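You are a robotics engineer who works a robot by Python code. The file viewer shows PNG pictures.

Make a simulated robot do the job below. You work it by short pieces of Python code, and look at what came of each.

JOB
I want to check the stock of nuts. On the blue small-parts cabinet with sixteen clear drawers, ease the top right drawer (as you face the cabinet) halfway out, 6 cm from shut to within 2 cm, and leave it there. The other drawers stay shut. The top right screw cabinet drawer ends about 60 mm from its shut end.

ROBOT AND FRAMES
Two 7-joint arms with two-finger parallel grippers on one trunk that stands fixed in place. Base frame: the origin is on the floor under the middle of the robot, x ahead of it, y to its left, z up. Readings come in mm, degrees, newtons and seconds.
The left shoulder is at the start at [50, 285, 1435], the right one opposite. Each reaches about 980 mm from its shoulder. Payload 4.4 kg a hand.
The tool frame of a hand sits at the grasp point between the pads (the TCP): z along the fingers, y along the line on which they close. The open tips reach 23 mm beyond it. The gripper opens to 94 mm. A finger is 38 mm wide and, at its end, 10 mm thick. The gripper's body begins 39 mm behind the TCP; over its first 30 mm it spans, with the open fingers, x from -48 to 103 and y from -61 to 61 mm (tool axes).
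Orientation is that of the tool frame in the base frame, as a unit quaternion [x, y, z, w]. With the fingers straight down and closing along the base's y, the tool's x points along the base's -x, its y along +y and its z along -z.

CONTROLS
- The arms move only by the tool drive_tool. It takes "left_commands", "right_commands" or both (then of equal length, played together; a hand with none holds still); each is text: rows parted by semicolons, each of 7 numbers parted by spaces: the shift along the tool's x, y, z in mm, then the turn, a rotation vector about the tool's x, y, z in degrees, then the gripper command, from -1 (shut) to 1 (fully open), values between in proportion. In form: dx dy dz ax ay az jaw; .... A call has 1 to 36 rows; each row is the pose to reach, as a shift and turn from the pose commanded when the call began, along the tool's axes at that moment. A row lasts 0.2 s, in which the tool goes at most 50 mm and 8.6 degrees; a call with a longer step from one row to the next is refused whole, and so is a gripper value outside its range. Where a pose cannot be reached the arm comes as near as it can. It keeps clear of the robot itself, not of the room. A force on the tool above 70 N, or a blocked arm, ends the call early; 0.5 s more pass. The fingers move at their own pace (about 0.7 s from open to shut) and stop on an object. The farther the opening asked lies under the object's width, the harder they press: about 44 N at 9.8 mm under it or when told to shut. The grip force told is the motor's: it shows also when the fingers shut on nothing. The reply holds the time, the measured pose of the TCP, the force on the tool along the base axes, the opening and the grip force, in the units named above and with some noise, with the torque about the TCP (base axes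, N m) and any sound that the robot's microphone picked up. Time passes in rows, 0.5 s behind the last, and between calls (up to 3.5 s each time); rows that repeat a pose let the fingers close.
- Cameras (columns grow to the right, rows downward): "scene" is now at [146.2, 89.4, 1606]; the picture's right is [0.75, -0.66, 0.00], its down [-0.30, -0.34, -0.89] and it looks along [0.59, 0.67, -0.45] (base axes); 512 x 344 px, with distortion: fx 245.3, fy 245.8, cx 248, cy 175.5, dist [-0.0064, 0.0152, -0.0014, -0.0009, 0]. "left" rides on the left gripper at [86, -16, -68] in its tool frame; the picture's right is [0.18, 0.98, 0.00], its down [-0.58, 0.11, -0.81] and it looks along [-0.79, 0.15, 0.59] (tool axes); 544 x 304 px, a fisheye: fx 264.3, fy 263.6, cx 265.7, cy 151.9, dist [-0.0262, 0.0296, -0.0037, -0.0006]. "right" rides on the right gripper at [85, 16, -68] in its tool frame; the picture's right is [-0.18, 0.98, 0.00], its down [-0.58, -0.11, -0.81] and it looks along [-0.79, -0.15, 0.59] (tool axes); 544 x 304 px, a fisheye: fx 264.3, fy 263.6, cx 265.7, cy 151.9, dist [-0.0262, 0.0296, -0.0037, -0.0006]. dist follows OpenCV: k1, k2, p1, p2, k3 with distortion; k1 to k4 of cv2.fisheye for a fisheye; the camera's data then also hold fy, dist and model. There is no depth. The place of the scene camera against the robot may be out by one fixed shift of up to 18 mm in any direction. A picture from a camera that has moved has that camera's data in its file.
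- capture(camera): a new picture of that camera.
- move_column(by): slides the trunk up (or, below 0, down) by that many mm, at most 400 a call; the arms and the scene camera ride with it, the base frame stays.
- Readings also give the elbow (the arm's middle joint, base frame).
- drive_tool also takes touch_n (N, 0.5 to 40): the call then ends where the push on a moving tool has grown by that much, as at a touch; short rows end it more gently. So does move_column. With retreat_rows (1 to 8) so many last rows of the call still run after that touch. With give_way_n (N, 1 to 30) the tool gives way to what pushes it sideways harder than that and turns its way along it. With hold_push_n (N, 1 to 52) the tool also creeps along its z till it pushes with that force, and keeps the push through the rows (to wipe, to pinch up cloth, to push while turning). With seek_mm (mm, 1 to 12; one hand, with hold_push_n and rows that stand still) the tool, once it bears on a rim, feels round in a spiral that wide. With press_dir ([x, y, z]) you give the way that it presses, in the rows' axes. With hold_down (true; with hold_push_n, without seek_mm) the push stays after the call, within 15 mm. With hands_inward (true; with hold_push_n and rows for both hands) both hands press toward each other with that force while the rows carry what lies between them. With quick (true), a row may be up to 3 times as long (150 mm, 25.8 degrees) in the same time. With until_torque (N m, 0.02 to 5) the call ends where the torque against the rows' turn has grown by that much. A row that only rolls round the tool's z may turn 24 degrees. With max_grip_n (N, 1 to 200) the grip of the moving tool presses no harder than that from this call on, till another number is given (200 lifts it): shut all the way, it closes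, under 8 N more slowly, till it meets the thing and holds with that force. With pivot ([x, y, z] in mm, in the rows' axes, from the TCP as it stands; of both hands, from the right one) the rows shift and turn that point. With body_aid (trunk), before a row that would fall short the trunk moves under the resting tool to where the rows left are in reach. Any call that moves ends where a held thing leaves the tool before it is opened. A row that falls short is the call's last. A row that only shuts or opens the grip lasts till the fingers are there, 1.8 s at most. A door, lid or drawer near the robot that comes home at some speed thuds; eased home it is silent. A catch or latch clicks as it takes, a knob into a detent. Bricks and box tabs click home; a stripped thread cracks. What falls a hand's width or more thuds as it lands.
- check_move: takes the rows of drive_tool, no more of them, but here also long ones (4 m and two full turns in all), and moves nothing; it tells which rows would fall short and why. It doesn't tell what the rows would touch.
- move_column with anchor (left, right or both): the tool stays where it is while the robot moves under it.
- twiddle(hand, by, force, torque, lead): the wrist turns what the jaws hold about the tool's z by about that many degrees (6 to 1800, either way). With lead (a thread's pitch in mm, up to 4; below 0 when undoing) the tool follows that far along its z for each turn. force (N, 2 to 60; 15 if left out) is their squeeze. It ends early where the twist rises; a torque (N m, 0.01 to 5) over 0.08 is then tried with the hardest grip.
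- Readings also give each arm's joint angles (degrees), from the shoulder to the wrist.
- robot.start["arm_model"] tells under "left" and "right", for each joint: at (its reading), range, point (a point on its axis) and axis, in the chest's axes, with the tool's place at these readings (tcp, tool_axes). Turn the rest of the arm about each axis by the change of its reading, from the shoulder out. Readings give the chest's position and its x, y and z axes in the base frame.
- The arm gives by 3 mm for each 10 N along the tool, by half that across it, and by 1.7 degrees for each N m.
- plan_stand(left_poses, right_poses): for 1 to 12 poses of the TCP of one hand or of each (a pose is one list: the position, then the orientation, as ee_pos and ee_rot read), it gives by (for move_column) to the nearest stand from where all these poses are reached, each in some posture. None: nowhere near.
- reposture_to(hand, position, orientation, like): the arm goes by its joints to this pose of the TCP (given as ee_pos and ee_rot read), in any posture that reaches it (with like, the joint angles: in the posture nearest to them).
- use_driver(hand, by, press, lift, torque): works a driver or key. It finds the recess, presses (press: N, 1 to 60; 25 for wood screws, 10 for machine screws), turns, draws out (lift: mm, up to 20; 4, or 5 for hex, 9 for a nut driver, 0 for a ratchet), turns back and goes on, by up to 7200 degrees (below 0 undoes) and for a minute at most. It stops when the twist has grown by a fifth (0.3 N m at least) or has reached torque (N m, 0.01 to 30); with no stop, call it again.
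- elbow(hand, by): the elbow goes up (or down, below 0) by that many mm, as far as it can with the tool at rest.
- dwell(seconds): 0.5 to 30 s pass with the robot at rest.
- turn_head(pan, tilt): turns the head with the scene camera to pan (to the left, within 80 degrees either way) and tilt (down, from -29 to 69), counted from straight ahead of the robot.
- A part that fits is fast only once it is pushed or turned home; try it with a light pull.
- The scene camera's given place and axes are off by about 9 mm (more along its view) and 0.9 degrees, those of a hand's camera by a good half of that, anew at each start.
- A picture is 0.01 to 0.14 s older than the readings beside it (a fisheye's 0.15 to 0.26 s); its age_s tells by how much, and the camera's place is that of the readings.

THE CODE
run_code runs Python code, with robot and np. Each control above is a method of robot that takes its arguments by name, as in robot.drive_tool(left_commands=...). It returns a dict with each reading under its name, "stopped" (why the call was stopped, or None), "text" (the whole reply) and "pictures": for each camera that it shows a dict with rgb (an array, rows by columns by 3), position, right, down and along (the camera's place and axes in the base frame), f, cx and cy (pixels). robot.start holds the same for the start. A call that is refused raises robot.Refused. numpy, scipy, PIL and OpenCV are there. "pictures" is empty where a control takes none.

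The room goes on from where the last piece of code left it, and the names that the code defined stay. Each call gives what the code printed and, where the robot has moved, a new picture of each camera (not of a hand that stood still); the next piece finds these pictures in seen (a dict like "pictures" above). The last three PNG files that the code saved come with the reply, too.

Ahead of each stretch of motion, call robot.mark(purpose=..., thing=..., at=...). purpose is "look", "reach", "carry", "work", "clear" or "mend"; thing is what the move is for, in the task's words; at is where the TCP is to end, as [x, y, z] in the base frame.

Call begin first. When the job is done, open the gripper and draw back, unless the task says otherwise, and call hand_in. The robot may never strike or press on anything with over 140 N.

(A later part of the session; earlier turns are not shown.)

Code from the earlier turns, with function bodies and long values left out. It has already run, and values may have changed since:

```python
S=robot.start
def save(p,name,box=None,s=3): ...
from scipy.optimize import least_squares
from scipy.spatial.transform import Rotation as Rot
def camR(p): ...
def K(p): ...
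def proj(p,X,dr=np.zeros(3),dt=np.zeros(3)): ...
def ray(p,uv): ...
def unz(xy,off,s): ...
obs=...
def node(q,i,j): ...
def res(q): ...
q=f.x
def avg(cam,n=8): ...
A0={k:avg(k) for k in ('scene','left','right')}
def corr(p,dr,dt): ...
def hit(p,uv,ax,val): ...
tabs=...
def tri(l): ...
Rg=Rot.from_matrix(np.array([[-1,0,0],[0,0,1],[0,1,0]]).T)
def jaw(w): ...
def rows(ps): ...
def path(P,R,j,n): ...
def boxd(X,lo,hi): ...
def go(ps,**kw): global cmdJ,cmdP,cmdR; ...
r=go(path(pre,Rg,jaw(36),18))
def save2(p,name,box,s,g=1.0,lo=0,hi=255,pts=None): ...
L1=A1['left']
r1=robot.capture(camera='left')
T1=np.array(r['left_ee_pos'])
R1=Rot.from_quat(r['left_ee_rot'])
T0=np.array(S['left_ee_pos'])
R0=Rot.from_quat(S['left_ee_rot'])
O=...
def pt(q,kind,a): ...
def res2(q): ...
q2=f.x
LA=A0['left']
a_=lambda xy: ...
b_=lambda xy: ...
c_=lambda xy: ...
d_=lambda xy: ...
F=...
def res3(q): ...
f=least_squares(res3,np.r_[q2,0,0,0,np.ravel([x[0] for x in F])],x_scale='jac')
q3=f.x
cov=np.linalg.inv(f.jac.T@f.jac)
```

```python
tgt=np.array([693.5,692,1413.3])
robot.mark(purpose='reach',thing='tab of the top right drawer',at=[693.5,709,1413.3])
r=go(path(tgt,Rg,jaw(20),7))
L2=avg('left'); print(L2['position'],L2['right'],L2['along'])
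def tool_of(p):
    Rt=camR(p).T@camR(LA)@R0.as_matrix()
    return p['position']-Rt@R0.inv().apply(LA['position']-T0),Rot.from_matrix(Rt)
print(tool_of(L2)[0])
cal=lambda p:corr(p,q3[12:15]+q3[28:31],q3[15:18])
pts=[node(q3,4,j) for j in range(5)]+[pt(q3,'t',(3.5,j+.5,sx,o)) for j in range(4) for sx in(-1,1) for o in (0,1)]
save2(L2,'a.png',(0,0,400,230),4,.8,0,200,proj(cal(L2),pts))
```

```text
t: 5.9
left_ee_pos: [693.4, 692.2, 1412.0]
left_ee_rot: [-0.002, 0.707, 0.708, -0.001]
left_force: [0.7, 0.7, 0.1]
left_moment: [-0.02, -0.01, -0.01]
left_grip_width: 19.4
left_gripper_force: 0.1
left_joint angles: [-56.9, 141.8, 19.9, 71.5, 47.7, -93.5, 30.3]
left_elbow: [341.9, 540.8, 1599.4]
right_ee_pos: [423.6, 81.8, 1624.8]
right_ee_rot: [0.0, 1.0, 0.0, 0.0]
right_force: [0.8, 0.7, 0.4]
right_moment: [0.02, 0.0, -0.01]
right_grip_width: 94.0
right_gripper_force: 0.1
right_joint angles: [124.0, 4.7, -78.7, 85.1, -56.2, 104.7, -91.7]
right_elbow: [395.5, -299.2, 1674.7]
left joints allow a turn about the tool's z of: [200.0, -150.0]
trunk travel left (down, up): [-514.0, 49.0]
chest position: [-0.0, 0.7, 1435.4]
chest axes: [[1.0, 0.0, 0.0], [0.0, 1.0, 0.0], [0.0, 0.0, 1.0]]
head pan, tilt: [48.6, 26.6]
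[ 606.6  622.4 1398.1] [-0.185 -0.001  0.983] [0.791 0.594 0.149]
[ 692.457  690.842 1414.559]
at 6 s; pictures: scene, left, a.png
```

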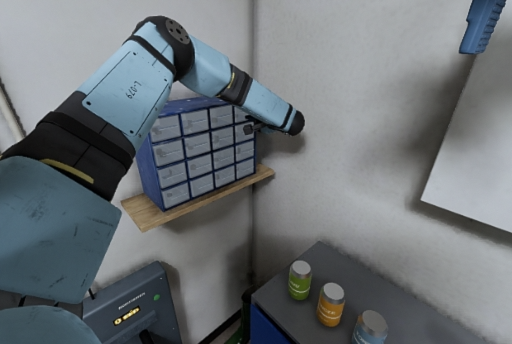

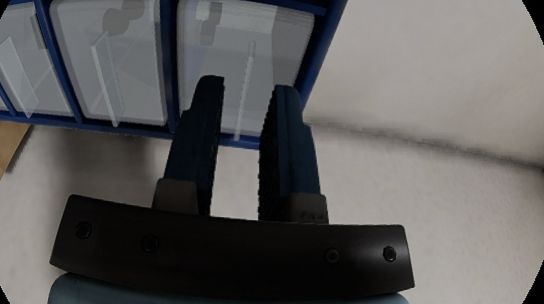

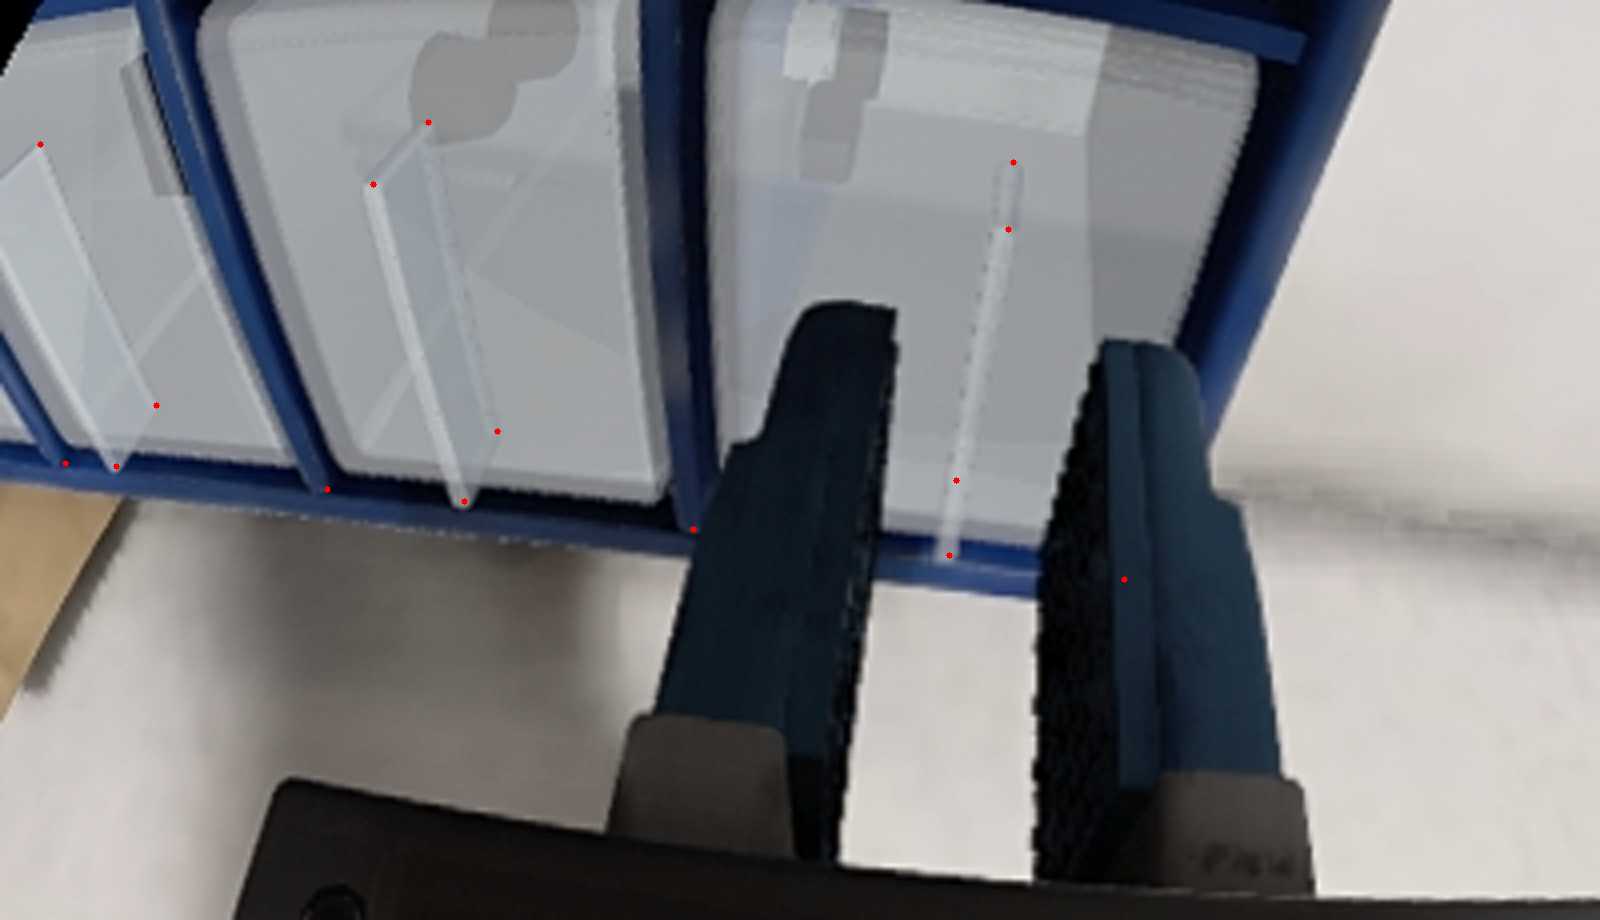

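```python
g=np.array([693.7,709.2,1412.9])
r=go(path(g,Rg,jaw(14),5),touch_n=4)
if r['stopped'] is None:
    r=go([(g,Rg,-1)],max_grip_n=30)
L3=avg('left'); print(tool_of(L3)[0])
save2(L3,'a.png',(0,0,400,230),4,.8,0,200,proj(cal(L3),pts))
```

```text
t: 7.2
left_ee_pos: [694.6, 708.7, 1414.4]
left_ee_rot: [-0.001, 0.707, 0.708, 0.0]
left_force: [0.0, 0.5, -0.2]
left_moment: [-0.03, 0.01, 0.0]
left_grip_width: 15.8
left_gripper_force: 0.0
left_joint angles: [-57.3, 141.1, 19.5, 69.6, 47.2, -91.6, 29.5]
left_elbow: [339.4, 544.8, 1597.8]
right_ee_pos: [423.7, 81.9, 1624.7]
right_ee_rot: [0.0, 1.0, 0.0, 0.0]
right_force: [-0.7, -0.4, 0.2]
right_moment: [-0.01, 0.01, 0.05]
right_grip_width: 94.0
right_gripper_force: 0.1
right_joint angles: [124.0, 4.7, -78.7, 85.1, -56.2, 104.7, -91.7]
right_elbow: [395.5, -299.2, 1674.7]
left joints allow a turn about the tool's z of: [200.0, -150.0]
trunk travel left (down, up): [-514.0, 49.0]
chest position: [-0.0, 0.8, 1435.4]
chest axes: [[1.0, 0.0, 0.0], [0.0, 1.0, -0.0001], [0.0, 0.0001, 1.0]]
head pan, tilt: [48.6, 26.6]
t: 8.7
left_ee_pos: [695.1, 709.8, 1413.7]
left_ee_rot: [-0.001, 0.708, 0.707, -0.001]
left_force: [-1.9, -1.3, -2.0]
left_mean force: [-0.66, -0.61, -0.33]
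left_moment: [-0.05, -0.04, 0.0]
left_grip_width: 2.7
left_gripper_force: 26.4
left_joint angles: [-57.3, 141.0, 19.5, 69.7, 47.3, -91.6, 29.5]
left_elbow: [339.4, 544.8, 1597.8]
right_ee_pos: [423.7, 84.2, 1625.2]
right_ee_rot: [0.0, 1.0, 0.0, 0.0]
right_force: [1.0, 0.1, 0.3]
right_mean force: [0.15, 0.0, 0.38]
right_moment: [0.02, 0.0, -0.02]
right_grip_width: 94.0
right_gripper_force: 0.0
right_joint angles: [124.0, 4.7, -78.7, 85.0, -56.2, 104.7, -91.7]
right_elbow: [395.5, -299.2, 1674.7]
left joints allow a turn about the tool's z of: [200.0, -150.0]
trunk travel left (down, up): [-514.0, 49.0]
chest position: [0.4, 1.2, 1435.4]
chest axes: [[1.0, 0.0, -0.0004], [0.0, 1.0, -0.0005], [0.0004, 0.0005, 1.0]]
head pan, tilt: [48.6, 26.6]
[ 693.417  707.821 1413.038]
at 9 s; pictures: scene, left, a.png
```

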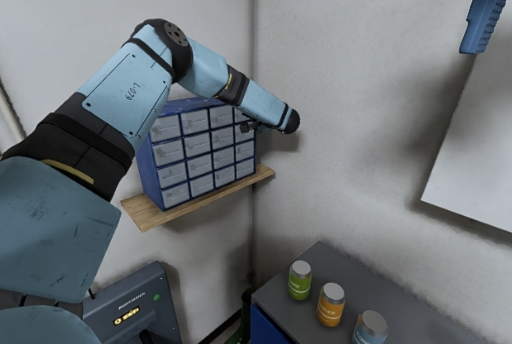

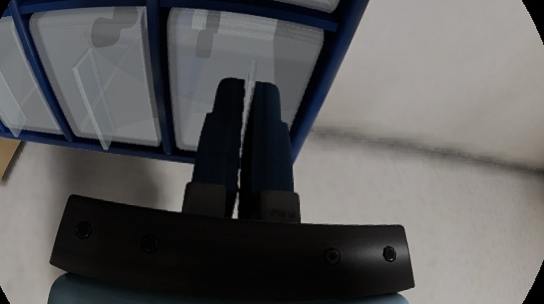

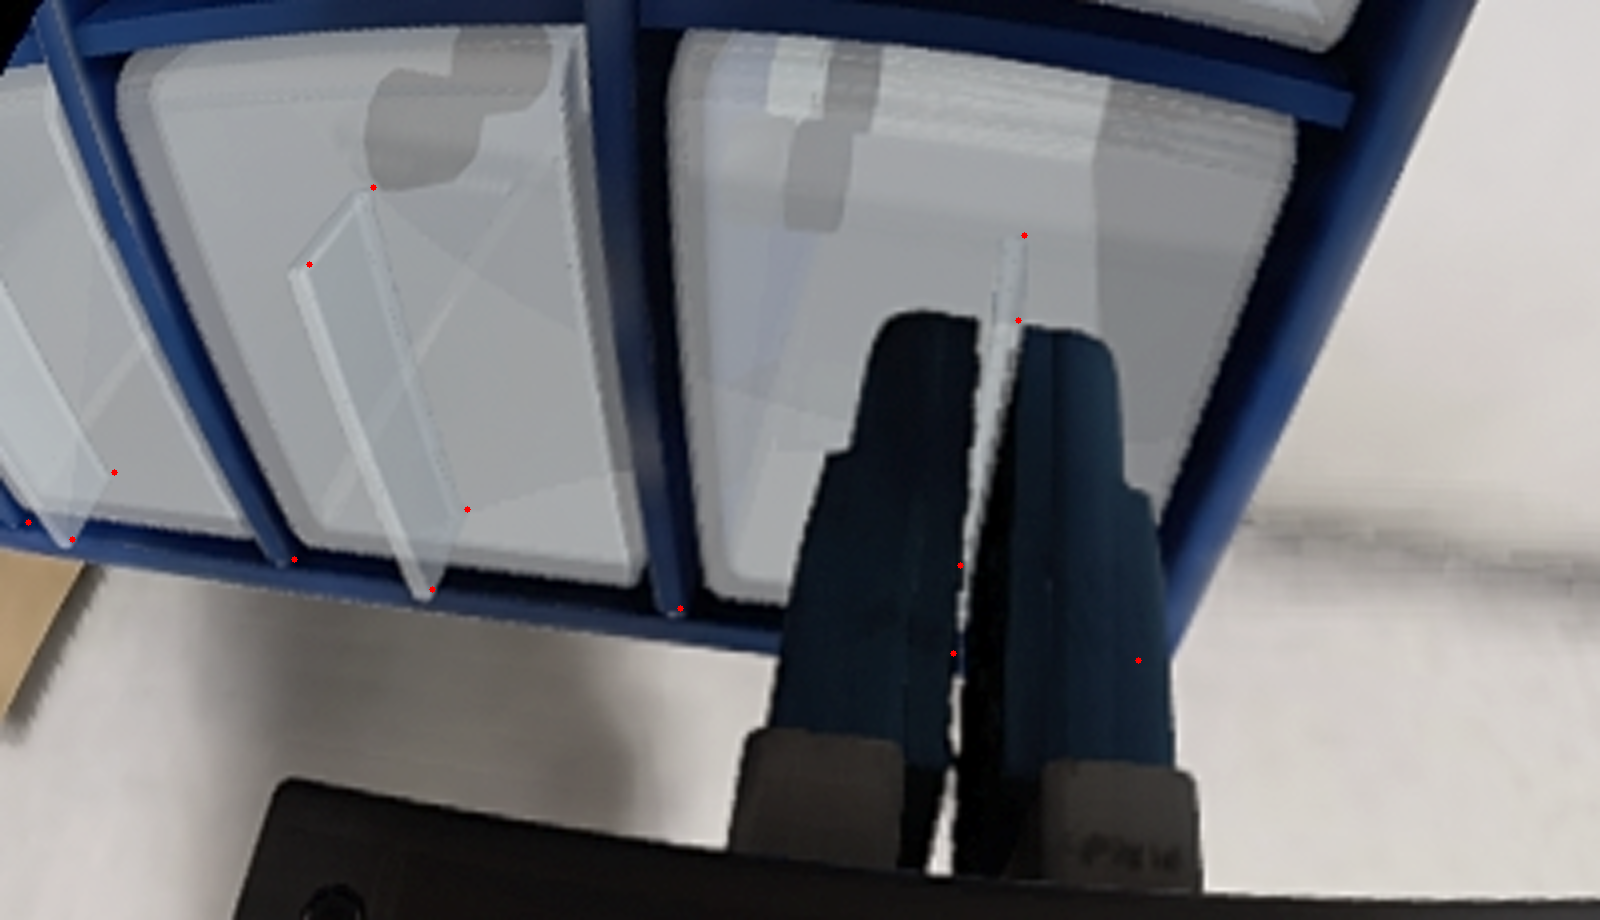

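```python
e=g+np.array([0.1,-60,0])
robot.mark(purpose='work',thing='top right drawer of the small-parts cabinet',at=e.tolist())
r=go(path(e,Rg,-1,12),touch_n=15)
L4=avg('left'); print(tool_of(L4)[0])
save2(L4,'a.png',(0,0,400,230),4,.8,0,200,proj(cal(L4),pts+[pt(q3,'t',(3.5,.5,-1,o))+np.array([0,-60,0]) for o in (0,1)]))
S4=avg('scene'); save(S4,'b.png',(110,70,320,240),6)
```

```text
t: 11.9
left_ee_pos: [693.6, 649.1, 1413.8]
left_ee_rot: [-0.001, 0.707, 0.707, -0.001]
left_force: [-0.2, 0.1, 0.0]
left_moment: [-0.03, -0.04, 0.01]
left_grip_width: 2.7
left_gripper_force: 26.7
left_joint angles: [-57.6, 141.9, 24.8, 74.8, 46.5, -99.2, 30.1]
left_elbow: [342.9, 538.1, 1600.3]
right_ee_pos: [423.8, 84.1, 1625.2]
right_ee_rot: [0.0, 1.0, 0.0, 0.0]
right_force: [1.2, 0.2, 0.5]
right_moment: [0.0, -0.01, 0.02]
right_grip_width: 94.0
right_gripper_force: 0.1
right_joint angles: [124.0, 4.7, -78.7, 85.1, -56.2, 104.7, -91.7]
right_elbow: [395.5, -299.2, 1674.7]
left joints allow a turn about the tool's z of: [200.0, -150.0]
trunk travel left (down, up): [-514.0, 49.0]
chest position: [0.5, 1.1, 1435.5]
chest axes: [[1.0, 0.0, -0.0004], [0.0, 1.0, -0.0004], [0.0004, 0.0004, 1.0]]
head pan, tilt: [48.6, 26.6]
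[ 694.415  650.001 1415.021]
at 12 s; pictures: scene, left, a.png, b.png
```

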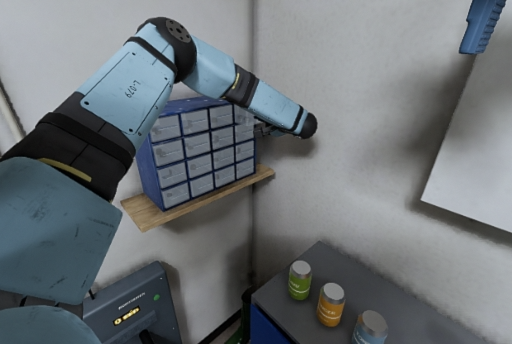

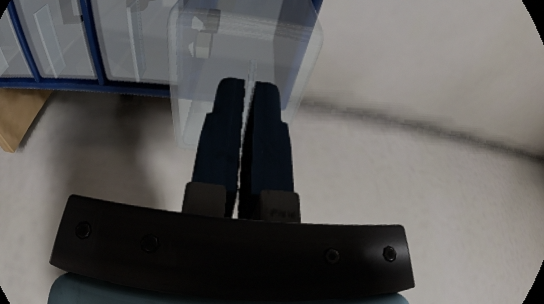

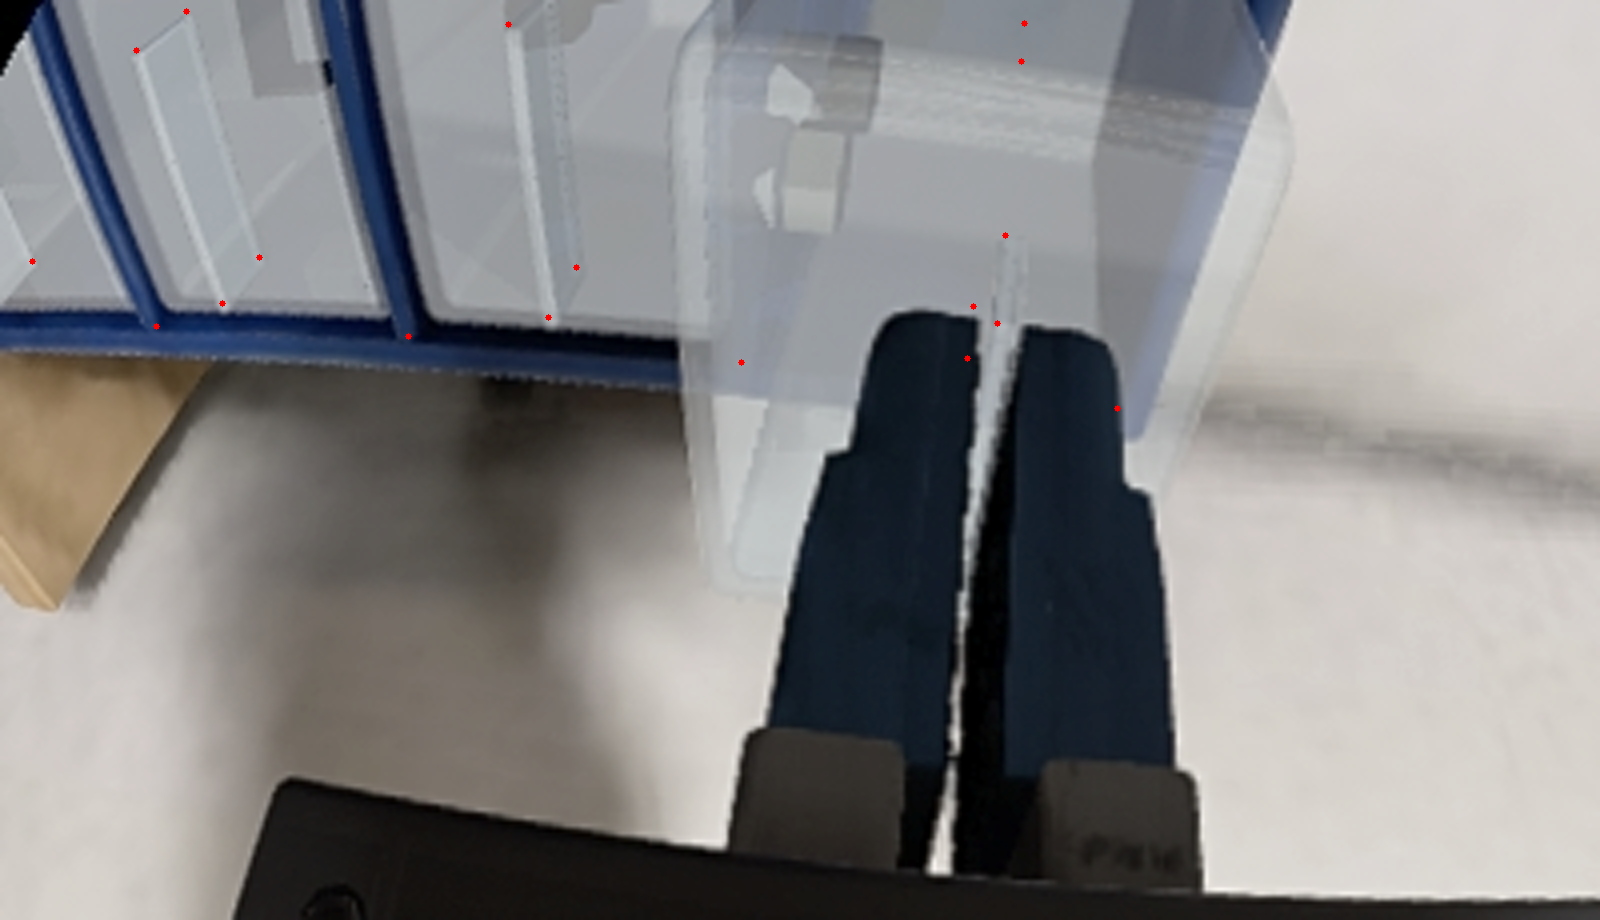

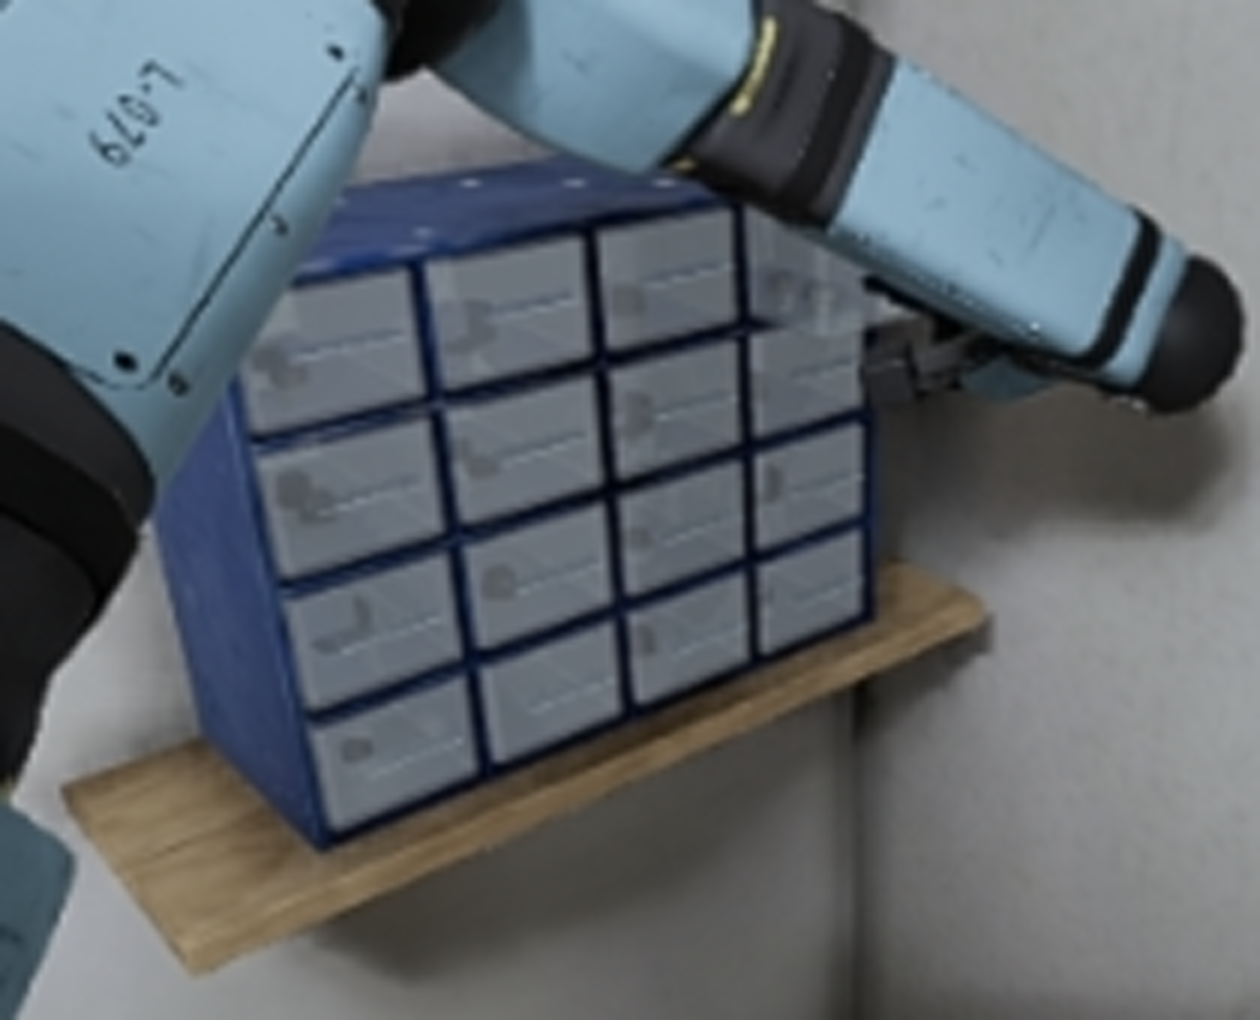

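```python
b=e+np.array([0,-90,0])
ps=[(e,Rg,jaw(24))]+[(P,R,jaw(24+70*(k+1)/7)) for k,(P,R,j) in enumerate(path(b,Rg,1,7))]
t=robot.check_move(left_commands=rows(ps))['text']; print(t)
if 'every row' in t:
    robot.mark(purpose='clear',thing='top right drawer of the small-parts cabinet',at=b.tolist())
    r=go(ps)
    L5=avg('left'); print(tool_of(L5)[0])
    save2(L5,'a.png',(0,0,400,230),4,.8,0,200,proj(cal(L5),pts[:5]+pts[9:]+[pt(q3,'t',(3.5,.5,s,o))+np.array([0,-60,0]) for o in (0,1) for s in (-1,1)]))
    S5=avg('scene'); save(S5,'b.png',(110,70,350,240),6)
```

```text
every row is in reach
t: 14.6
left_ee_pos: [692.9, 560.2, 1411.8]
left_ee_rot: [0.0, 0.707, 0.707, 0.002]
left_force: [-0.2, 0.2, 0.3]
left_moment: [0.01, -0.01, 0.03]
left_grip_width: 93.6
left_gripper_force: 0.0
left_joint angles: [-57.9, 146.9, 28.5, 80.3, 50.6, -107.4, 33.3]
left_elbow: [363.9, 502.1, 1613.5]
right_ee_pos: [423.4, 83.5, 1623.8]
right_ee_rot: [0.0, 1.0, 0.0, 0.0]
right_force: [-0.2, 0.1, -0.4]
right_moment: [0.0, 0.0, 0.01]
right_grip_width: 94.0
right_gripper_force: 0.0
right_joint angles: [124.0, 4.7, -78.7, 85.1, -56.2, 104.7, -91.7]
right_elbow: [395.5, -299.2, 1674.7]
left joints allow a turn about the tool's z of: [200.0, -140.0]
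trunk travel left (down, up): [-514.0, 49.0]
chest position: [-0.0, 0.6, 1435.5]
chest axes: [[1.0, 0.0, 0.0], [0.0, 1.0, 0.0001], [0.0, -0.0001, 1.0]]
head pan, tilt: [48.6, 26.6]
[ 693.36   558.687 1412.148]
at 15 s; pictures: scene, left, a.png, b.png
```

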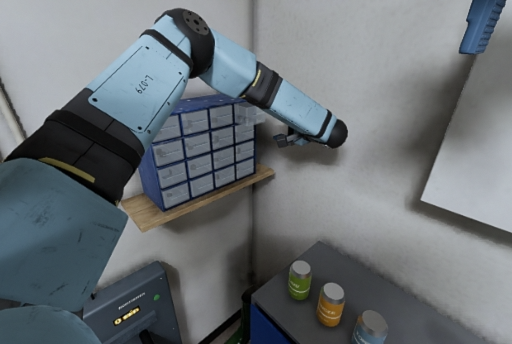

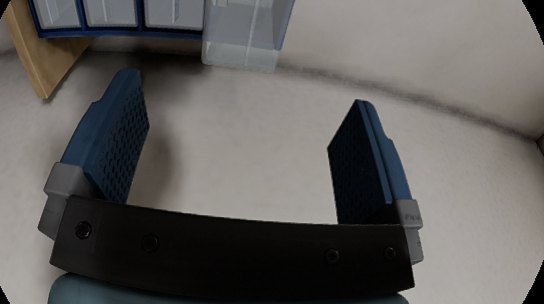

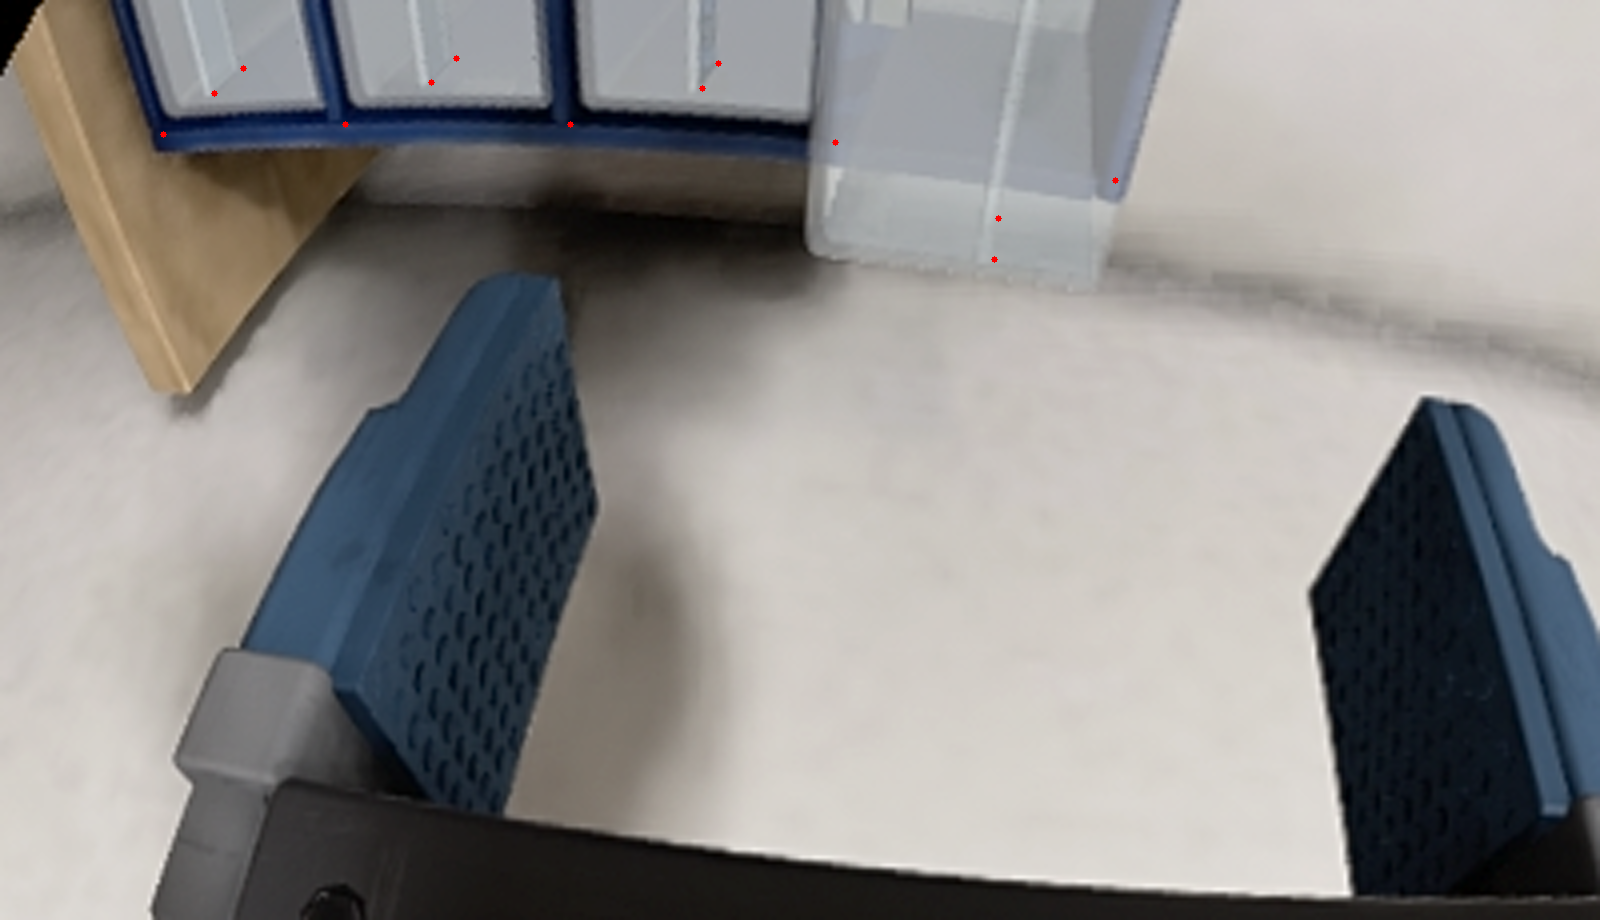

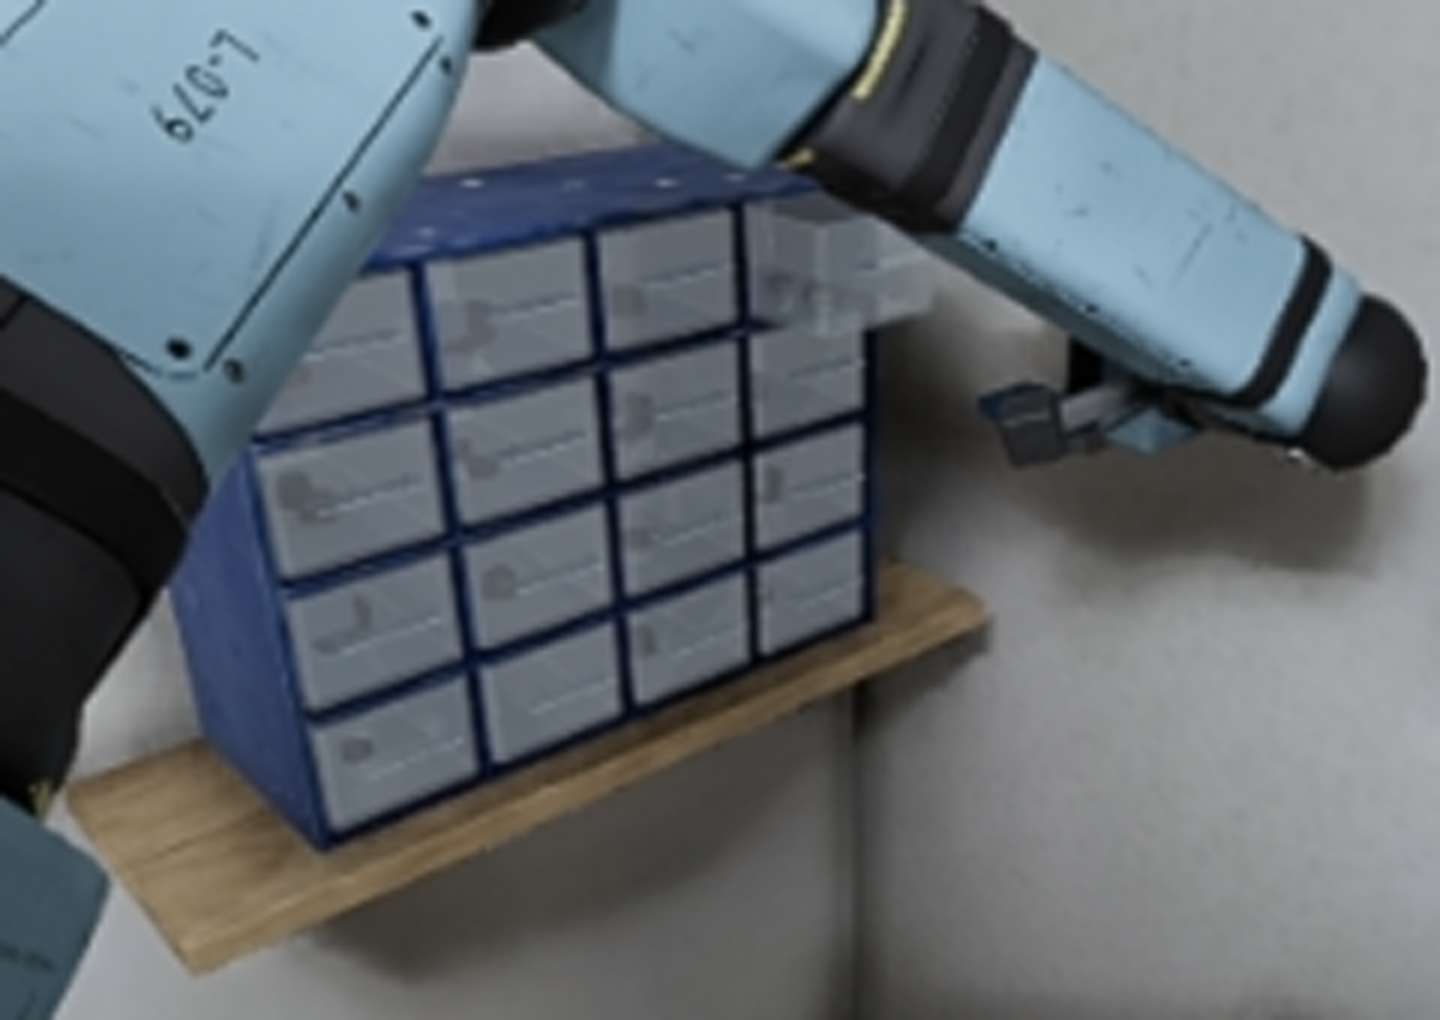

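Request:
hand_in()

```text
Handed in.
```

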